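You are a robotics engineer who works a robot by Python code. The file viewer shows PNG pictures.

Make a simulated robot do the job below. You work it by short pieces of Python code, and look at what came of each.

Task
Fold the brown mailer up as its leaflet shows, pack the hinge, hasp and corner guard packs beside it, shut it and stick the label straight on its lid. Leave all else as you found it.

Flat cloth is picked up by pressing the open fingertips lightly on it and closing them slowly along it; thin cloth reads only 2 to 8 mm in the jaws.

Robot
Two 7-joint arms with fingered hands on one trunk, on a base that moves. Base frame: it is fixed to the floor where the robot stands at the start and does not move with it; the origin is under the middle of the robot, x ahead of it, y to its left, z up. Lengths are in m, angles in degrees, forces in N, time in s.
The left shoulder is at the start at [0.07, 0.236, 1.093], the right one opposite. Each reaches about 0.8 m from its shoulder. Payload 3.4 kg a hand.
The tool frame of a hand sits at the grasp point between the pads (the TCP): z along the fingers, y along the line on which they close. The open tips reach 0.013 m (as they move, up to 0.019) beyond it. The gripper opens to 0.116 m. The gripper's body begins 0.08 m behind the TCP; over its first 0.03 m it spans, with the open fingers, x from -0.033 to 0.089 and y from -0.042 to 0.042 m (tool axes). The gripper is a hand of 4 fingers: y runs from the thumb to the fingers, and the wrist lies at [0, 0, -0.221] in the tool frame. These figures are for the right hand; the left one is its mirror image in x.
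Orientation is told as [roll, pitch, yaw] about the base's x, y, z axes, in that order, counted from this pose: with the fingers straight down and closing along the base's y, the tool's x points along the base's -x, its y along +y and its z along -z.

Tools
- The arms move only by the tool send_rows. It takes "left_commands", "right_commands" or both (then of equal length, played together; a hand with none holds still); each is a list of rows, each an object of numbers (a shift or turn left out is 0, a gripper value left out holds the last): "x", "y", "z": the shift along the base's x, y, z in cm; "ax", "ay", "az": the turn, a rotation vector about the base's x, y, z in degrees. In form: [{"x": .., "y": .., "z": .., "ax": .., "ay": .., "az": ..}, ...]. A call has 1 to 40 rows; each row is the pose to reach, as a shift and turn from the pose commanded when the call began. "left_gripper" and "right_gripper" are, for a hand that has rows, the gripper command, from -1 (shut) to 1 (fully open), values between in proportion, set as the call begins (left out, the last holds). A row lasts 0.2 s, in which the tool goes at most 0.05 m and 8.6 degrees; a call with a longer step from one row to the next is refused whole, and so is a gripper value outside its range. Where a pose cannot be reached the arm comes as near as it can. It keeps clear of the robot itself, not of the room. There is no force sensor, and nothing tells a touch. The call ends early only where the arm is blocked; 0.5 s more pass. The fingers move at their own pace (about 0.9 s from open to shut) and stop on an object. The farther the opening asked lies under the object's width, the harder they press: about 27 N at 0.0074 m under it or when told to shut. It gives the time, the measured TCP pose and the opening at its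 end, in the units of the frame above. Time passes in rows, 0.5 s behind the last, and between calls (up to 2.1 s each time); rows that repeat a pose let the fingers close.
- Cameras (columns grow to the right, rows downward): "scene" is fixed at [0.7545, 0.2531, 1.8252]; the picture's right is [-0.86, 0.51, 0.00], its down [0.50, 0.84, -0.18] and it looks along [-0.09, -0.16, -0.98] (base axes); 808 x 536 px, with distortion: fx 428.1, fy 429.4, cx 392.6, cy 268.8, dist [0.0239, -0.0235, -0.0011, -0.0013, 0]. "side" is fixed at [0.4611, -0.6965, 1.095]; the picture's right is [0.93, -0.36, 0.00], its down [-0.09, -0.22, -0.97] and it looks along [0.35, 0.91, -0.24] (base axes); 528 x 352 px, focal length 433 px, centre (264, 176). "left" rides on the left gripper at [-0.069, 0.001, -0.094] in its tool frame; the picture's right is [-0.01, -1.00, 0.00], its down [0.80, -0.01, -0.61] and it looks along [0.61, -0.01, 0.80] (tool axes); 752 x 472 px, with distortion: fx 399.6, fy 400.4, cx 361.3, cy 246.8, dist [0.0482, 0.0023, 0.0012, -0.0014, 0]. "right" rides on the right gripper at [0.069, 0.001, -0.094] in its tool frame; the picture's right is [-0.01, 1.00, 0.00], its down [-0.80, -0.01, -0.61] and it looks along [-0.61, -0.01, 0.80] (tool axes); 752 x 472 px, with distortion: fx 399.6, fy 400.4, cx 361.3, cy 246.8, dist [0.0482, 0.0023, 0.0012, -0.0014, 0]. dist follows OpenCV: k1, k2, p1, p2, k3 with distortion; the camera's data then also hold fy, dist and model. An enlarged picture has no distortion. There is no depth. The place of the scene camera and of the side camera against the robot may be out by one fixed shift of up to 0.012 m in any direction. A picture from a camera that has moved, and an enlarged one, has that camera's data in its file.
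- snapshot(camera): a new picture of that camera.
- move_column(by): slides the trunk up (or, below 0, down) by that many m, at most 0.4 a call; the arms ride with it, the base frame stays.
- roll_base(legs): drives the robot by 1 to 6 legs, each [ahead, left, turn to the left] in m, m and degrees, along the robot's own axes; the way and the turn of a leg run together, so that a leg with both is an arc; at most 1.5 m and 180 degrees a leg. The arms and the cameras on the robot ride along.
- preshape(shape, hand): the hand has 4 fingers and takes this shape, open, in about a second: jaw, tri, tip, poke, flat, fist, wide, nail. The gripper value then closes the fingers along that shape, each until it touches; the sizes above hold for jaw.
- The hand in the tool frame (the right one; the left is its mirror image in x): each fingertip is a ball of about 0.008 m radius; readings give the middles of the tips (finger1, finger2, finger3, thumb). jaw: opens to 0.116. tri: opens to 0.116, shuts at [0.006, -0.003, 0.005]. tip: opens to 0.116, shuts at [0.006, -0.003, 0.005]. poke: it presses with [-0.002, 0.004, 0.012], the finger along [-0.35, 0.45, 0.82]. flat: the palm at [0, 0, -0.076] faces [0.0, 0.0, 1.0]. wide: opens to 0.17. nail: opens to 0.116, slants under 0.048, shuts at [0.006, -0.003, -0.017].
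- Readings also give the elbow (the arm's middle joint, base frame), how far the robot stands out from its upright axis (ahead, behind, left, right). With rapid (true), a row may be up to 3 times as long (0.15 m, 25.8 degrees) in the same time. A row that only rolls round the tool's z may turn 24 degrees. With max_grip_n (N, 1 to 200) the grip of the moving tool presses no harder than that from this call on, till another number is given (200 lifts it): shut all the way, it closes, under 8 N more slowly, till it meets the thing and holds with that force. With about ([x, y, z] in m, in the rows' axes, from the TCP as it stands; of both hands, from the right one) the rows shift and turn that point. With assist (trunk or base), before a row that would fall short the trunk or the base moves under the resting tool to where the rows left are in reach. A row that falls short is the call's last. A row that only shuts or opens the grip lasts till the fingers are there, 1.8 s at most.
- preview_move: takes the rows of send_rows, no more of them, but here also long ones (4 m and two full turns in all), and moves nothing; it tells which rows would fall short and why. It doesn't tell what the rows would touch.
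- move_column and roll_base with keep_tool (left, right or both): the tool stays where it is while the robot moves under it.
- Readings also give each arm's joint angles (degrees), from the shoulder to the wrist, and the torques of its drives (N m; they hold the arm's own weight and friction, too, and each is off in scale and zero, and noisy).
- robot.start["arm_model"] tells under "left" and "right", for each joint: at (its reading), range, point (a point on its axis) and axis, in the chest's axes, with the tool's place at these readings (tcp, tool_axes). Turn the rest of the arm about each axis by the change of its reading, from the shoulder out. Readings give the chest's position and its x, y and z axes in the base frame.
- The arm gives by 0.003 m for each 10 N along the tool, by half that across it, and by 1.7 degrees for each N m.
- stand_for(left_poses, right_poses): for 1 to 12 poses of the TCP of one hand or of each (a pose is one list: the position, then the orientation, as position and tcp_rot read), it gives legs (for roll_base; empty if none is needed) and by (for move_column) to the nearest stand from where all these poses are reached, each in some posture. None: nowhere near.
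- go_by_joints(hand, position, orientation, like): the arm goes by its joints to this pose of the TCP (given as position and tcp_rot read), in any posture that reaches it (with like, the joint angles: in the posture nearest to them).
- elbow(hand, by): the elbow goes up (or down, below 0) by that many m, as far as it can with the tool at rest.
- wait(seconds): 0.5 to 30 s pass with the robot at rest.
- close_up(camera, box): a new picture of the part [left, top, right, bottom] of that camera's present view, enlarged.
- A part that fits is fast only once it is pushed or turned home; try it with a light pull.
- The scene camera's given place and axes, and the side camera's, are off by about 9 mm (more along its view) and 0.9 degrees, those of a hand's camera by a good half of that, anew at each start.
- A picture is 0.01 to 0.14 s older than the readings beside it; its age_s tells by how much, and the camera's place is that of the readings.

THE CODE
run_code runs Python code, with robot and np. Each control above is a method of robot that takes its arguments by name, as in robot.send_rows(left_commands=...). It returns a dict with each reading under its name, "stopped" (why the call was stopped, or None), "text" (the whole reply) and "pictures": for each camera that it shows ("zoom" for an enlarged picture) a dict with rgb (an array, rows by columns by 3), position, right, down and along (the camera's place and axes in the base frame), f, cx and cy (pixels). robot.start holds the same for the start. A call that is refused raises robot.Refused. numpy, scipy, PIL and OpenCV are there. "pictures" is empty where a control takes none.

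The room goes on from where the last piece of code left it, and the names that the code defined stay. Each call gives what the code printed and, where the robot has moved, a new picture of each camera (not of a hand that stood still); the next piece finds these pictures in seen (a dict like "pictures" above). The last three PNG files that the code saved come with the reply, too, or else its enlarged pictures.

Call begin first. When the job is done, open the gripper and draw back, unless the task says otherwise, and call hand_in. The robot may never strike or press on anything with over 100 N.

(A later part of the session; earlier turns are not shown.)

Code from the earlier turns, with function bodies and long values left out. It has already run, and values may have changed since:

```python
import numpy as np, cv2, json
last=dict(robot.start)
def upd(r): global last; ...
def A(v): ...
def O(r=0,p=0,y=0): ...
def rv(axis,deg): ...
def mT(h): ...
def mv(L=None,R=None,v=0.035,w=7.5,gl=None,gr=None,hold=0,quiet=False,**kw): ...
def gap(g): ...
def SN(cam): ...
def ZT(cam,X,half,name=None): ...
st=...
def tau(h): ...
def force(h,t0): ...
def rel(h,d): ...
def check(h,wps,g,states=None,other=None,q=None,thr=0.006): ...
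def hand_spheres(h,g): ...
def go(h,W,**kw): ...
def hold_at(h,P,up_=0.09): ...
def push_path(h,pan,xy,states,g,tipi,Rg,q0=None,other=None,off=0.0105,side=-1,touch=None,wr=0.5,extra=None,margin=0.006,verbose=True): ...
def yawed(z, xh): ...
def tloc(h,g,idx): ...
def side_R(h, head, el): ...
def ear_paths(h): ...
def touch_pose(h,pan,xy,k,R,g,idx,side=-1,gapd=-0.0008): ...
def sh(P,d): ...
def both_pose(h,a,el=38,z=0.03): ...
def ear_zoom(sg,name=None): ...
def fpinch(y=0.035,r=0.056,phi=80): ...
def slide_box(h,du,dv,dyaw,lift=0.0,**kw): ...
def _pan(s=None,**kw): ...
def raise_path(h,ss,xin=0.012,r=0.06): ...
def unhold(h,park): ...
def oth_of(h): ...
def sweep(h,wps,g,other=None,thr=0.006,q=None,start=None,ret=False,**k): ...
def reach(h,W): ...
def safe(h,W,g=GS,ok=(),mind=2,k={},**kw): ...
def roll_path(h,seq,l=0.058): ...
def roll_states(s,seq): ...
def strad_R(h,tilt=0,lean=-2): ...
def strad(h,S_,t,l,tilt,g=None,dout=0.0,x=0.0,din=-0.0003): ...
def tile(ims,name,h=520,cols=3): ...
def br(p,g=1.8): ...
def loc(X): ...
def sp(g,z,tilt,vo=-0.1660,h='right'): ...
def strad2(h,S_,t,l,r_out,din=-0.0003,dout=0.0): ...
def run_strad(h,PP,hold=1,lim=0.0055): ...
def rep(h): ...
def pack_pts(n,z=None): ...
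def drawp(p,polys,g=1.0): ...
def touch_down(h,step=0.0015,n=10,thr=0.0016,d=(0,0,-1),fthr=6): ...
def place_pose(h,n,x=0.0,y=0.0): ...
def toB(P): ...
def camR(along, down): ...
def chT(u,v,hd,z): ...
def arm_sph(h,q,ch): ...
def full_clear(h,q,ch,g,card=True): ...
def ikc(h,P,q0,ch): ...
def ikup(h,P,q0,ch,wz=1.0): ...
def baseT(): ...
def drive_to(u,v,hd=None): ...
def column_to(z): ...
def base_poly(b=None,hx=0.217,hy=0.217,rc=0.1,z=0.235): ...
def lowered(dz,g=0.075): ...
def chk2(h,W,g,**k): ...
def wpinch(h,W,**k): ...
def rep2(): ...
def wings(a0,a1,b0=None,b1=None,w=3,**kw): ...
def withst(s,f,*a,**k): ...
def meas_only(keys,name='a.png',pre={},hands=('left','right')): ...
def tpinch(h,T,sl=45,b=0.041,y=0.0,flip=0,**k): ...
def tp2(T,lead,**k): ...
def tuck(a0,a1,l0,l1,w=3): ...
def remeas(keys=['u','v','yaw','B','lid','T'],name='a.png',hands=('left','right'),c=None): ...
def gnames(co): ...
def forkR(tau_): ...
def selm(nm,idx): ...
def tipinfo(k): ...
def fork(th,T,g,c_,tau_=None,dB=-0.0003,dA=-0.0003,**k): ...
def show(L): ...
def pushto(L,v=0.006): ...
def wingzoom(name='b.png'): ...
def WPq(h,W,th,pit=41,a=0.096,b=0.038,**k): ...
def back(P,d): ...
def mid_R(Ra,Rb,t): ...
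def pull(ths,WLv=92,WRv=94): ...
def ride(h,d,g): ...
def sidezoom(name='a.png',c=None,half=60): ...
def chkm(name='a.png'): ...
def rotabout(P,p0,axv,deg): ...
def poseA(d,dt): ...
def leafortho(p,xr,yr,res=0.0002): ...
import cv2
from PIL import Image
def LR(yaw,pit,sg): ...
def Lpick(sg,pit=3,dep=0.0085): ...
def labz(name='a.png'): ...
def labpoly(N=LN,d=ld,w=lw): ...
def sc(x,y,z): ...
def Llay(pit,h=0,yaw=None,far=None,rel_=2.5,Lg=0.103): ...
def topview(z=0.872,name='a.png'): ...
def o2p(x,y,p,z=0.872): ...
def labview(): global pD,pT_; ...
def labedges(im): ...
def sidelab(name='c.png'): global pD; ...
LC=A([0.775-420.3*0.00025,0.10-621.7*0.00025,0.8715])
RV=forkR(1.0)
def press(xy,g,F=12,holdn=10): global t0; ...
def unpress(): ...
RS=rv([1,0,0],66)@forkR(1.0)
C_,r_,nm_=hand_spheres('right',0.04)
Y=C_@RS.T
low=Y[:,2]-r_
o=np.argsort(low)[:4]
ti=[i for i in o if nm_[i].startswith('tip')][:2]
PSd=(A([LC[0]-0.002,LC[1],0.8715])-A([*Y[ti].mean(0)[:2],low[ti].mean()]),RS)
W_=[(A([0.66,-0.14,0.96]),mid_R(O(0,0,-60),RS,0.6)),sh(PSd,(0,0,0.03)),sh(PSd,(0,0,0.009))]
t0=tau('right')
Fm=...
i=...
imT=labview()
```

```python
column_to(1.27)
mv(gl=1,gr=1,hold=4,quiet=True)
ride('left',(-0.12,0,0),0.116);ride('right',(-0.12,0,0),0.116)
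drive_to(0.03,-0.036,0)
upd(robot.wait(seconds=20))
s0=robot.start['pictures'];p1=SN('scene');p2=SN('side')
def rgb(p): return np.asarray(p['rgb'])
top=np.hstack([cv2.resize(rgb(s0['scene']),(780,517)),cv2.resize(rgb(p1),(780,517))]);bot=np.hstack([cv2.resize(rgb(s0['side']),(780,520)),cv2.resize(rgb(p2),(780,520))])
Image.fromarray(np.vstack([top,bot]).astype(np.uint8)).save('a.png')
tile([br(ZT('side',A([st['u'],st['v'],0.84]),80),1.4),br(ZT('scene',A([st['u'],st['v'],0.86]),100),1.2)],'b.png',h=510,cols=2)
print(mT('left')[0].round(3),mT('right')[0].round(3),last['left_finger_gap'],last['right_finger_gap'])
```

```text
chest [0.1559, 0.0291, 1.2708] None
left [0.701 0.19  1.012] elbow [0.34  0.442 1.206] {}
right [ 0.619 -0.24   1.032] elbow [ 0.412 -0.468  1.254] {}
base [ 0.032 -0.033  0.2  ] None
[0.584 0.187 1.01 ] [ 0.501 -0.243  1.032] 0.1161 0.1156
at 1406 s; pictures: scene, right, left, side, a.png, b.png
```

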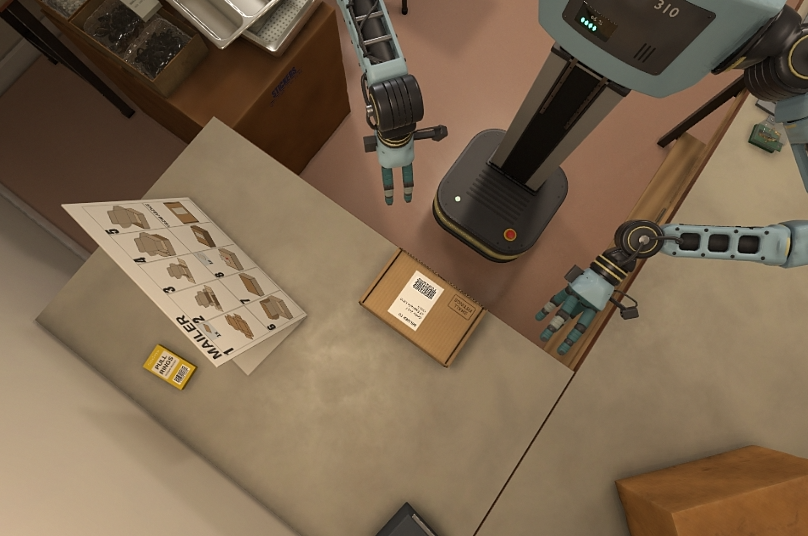

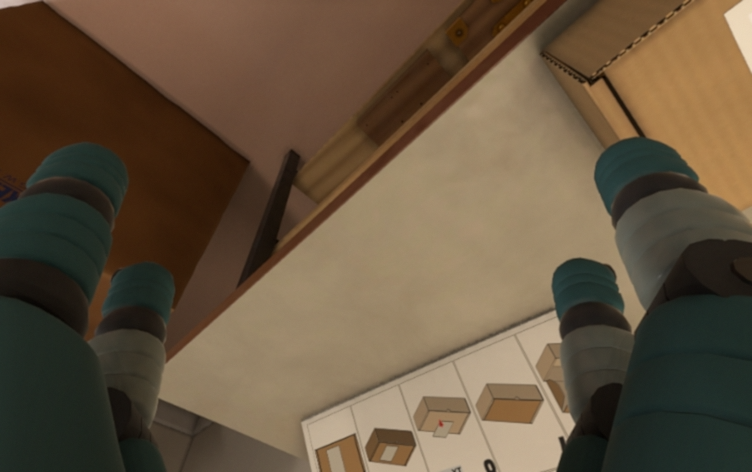

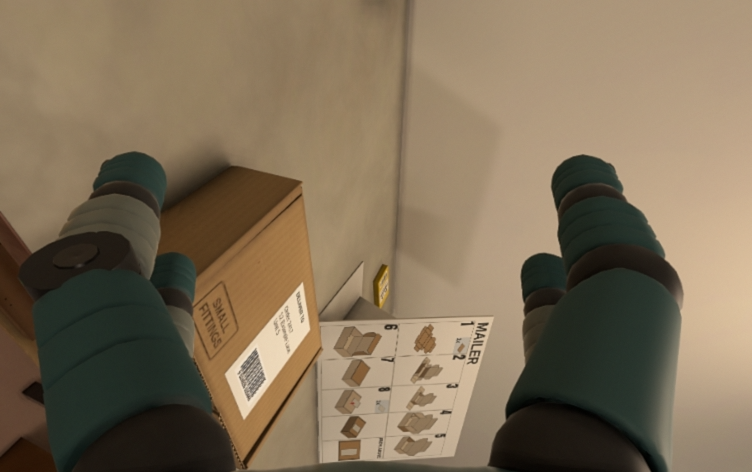

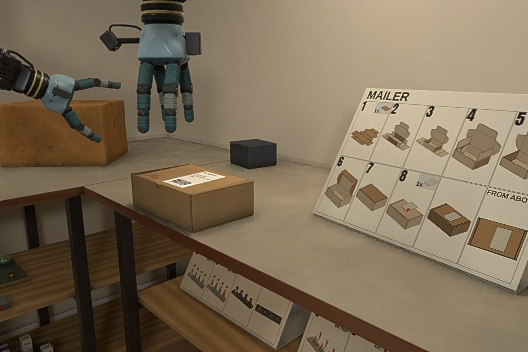

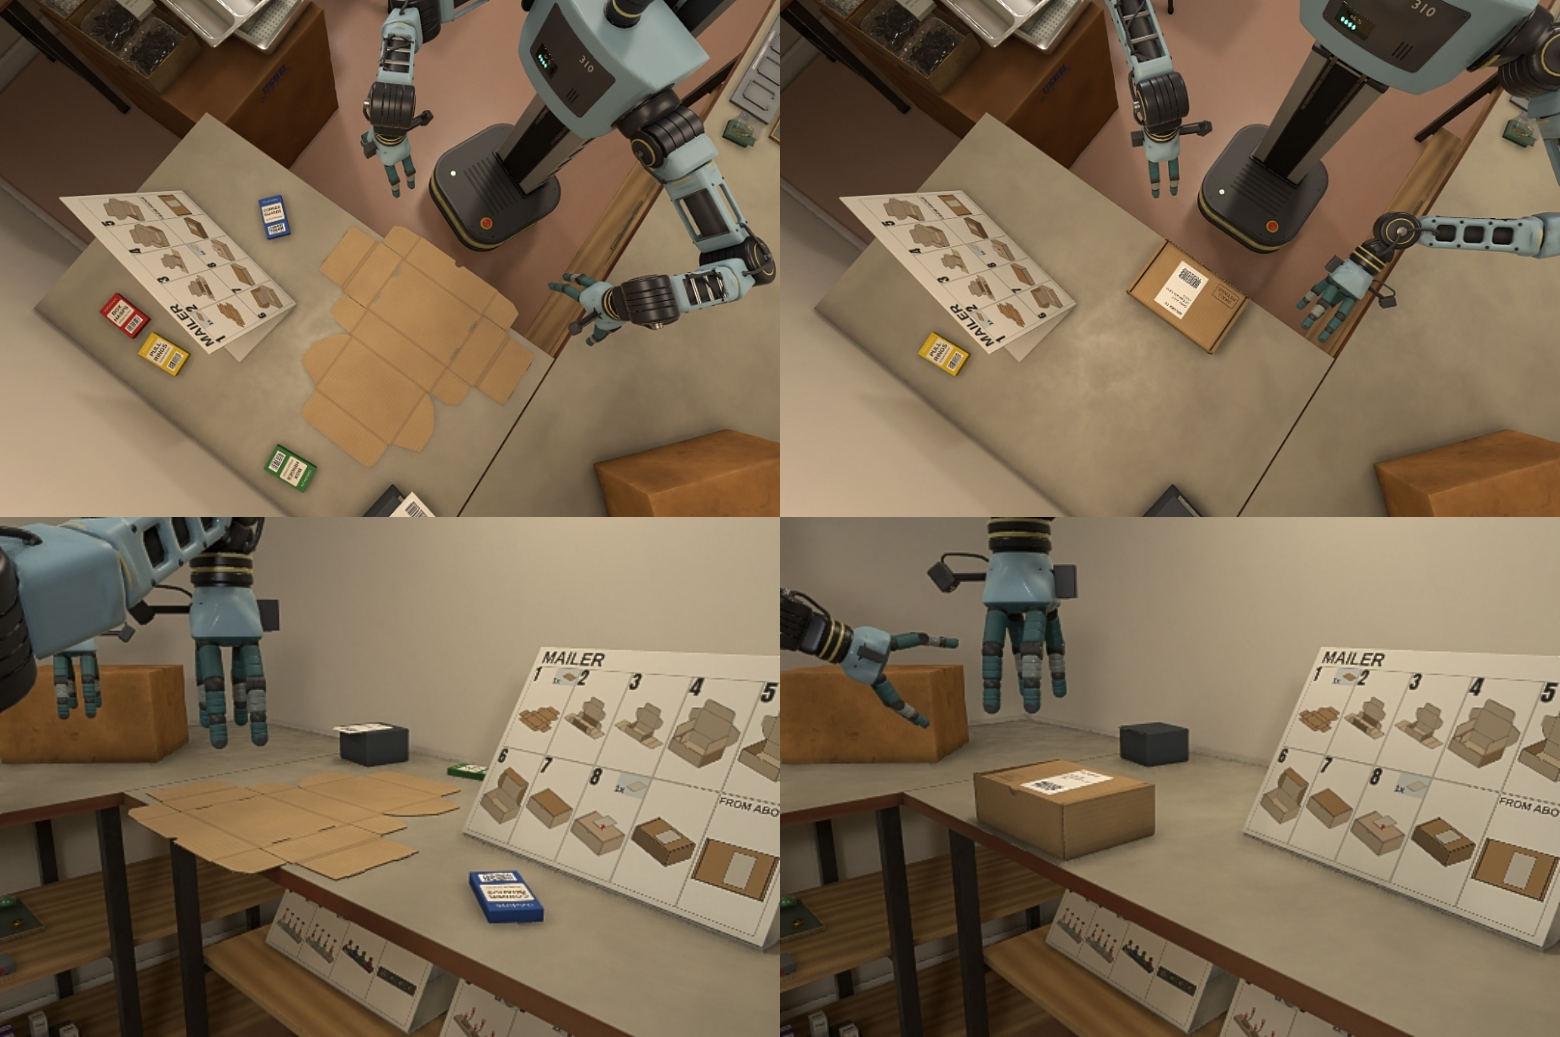

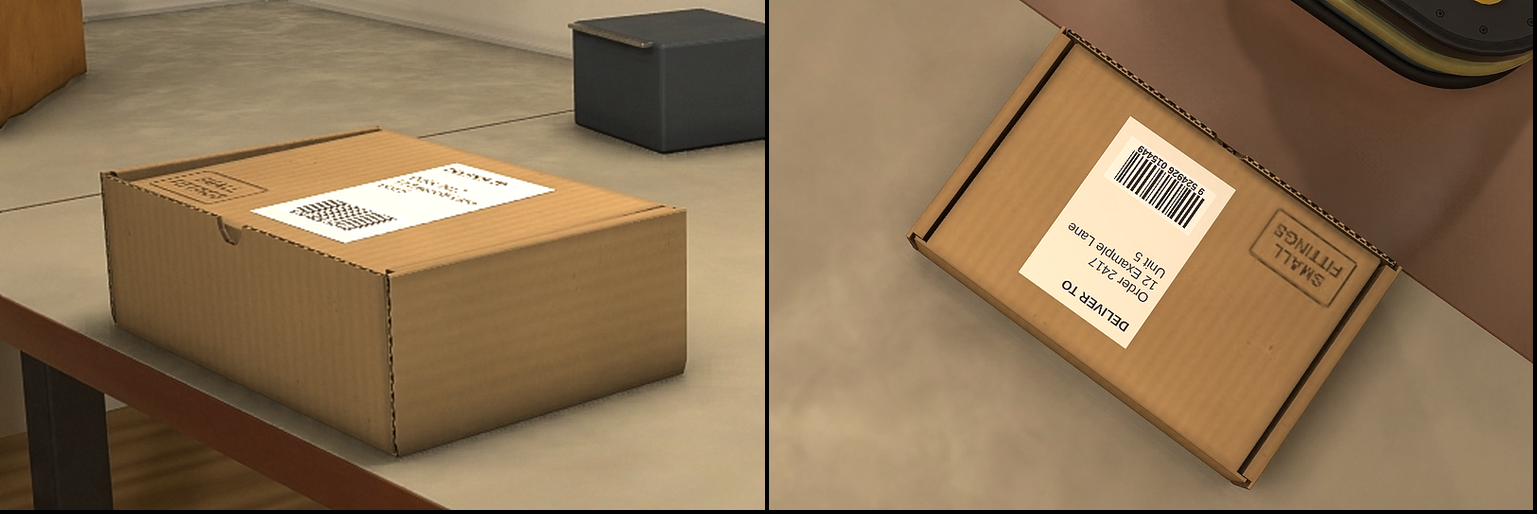

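Request:
hand_in()

```text
Handed in.
```

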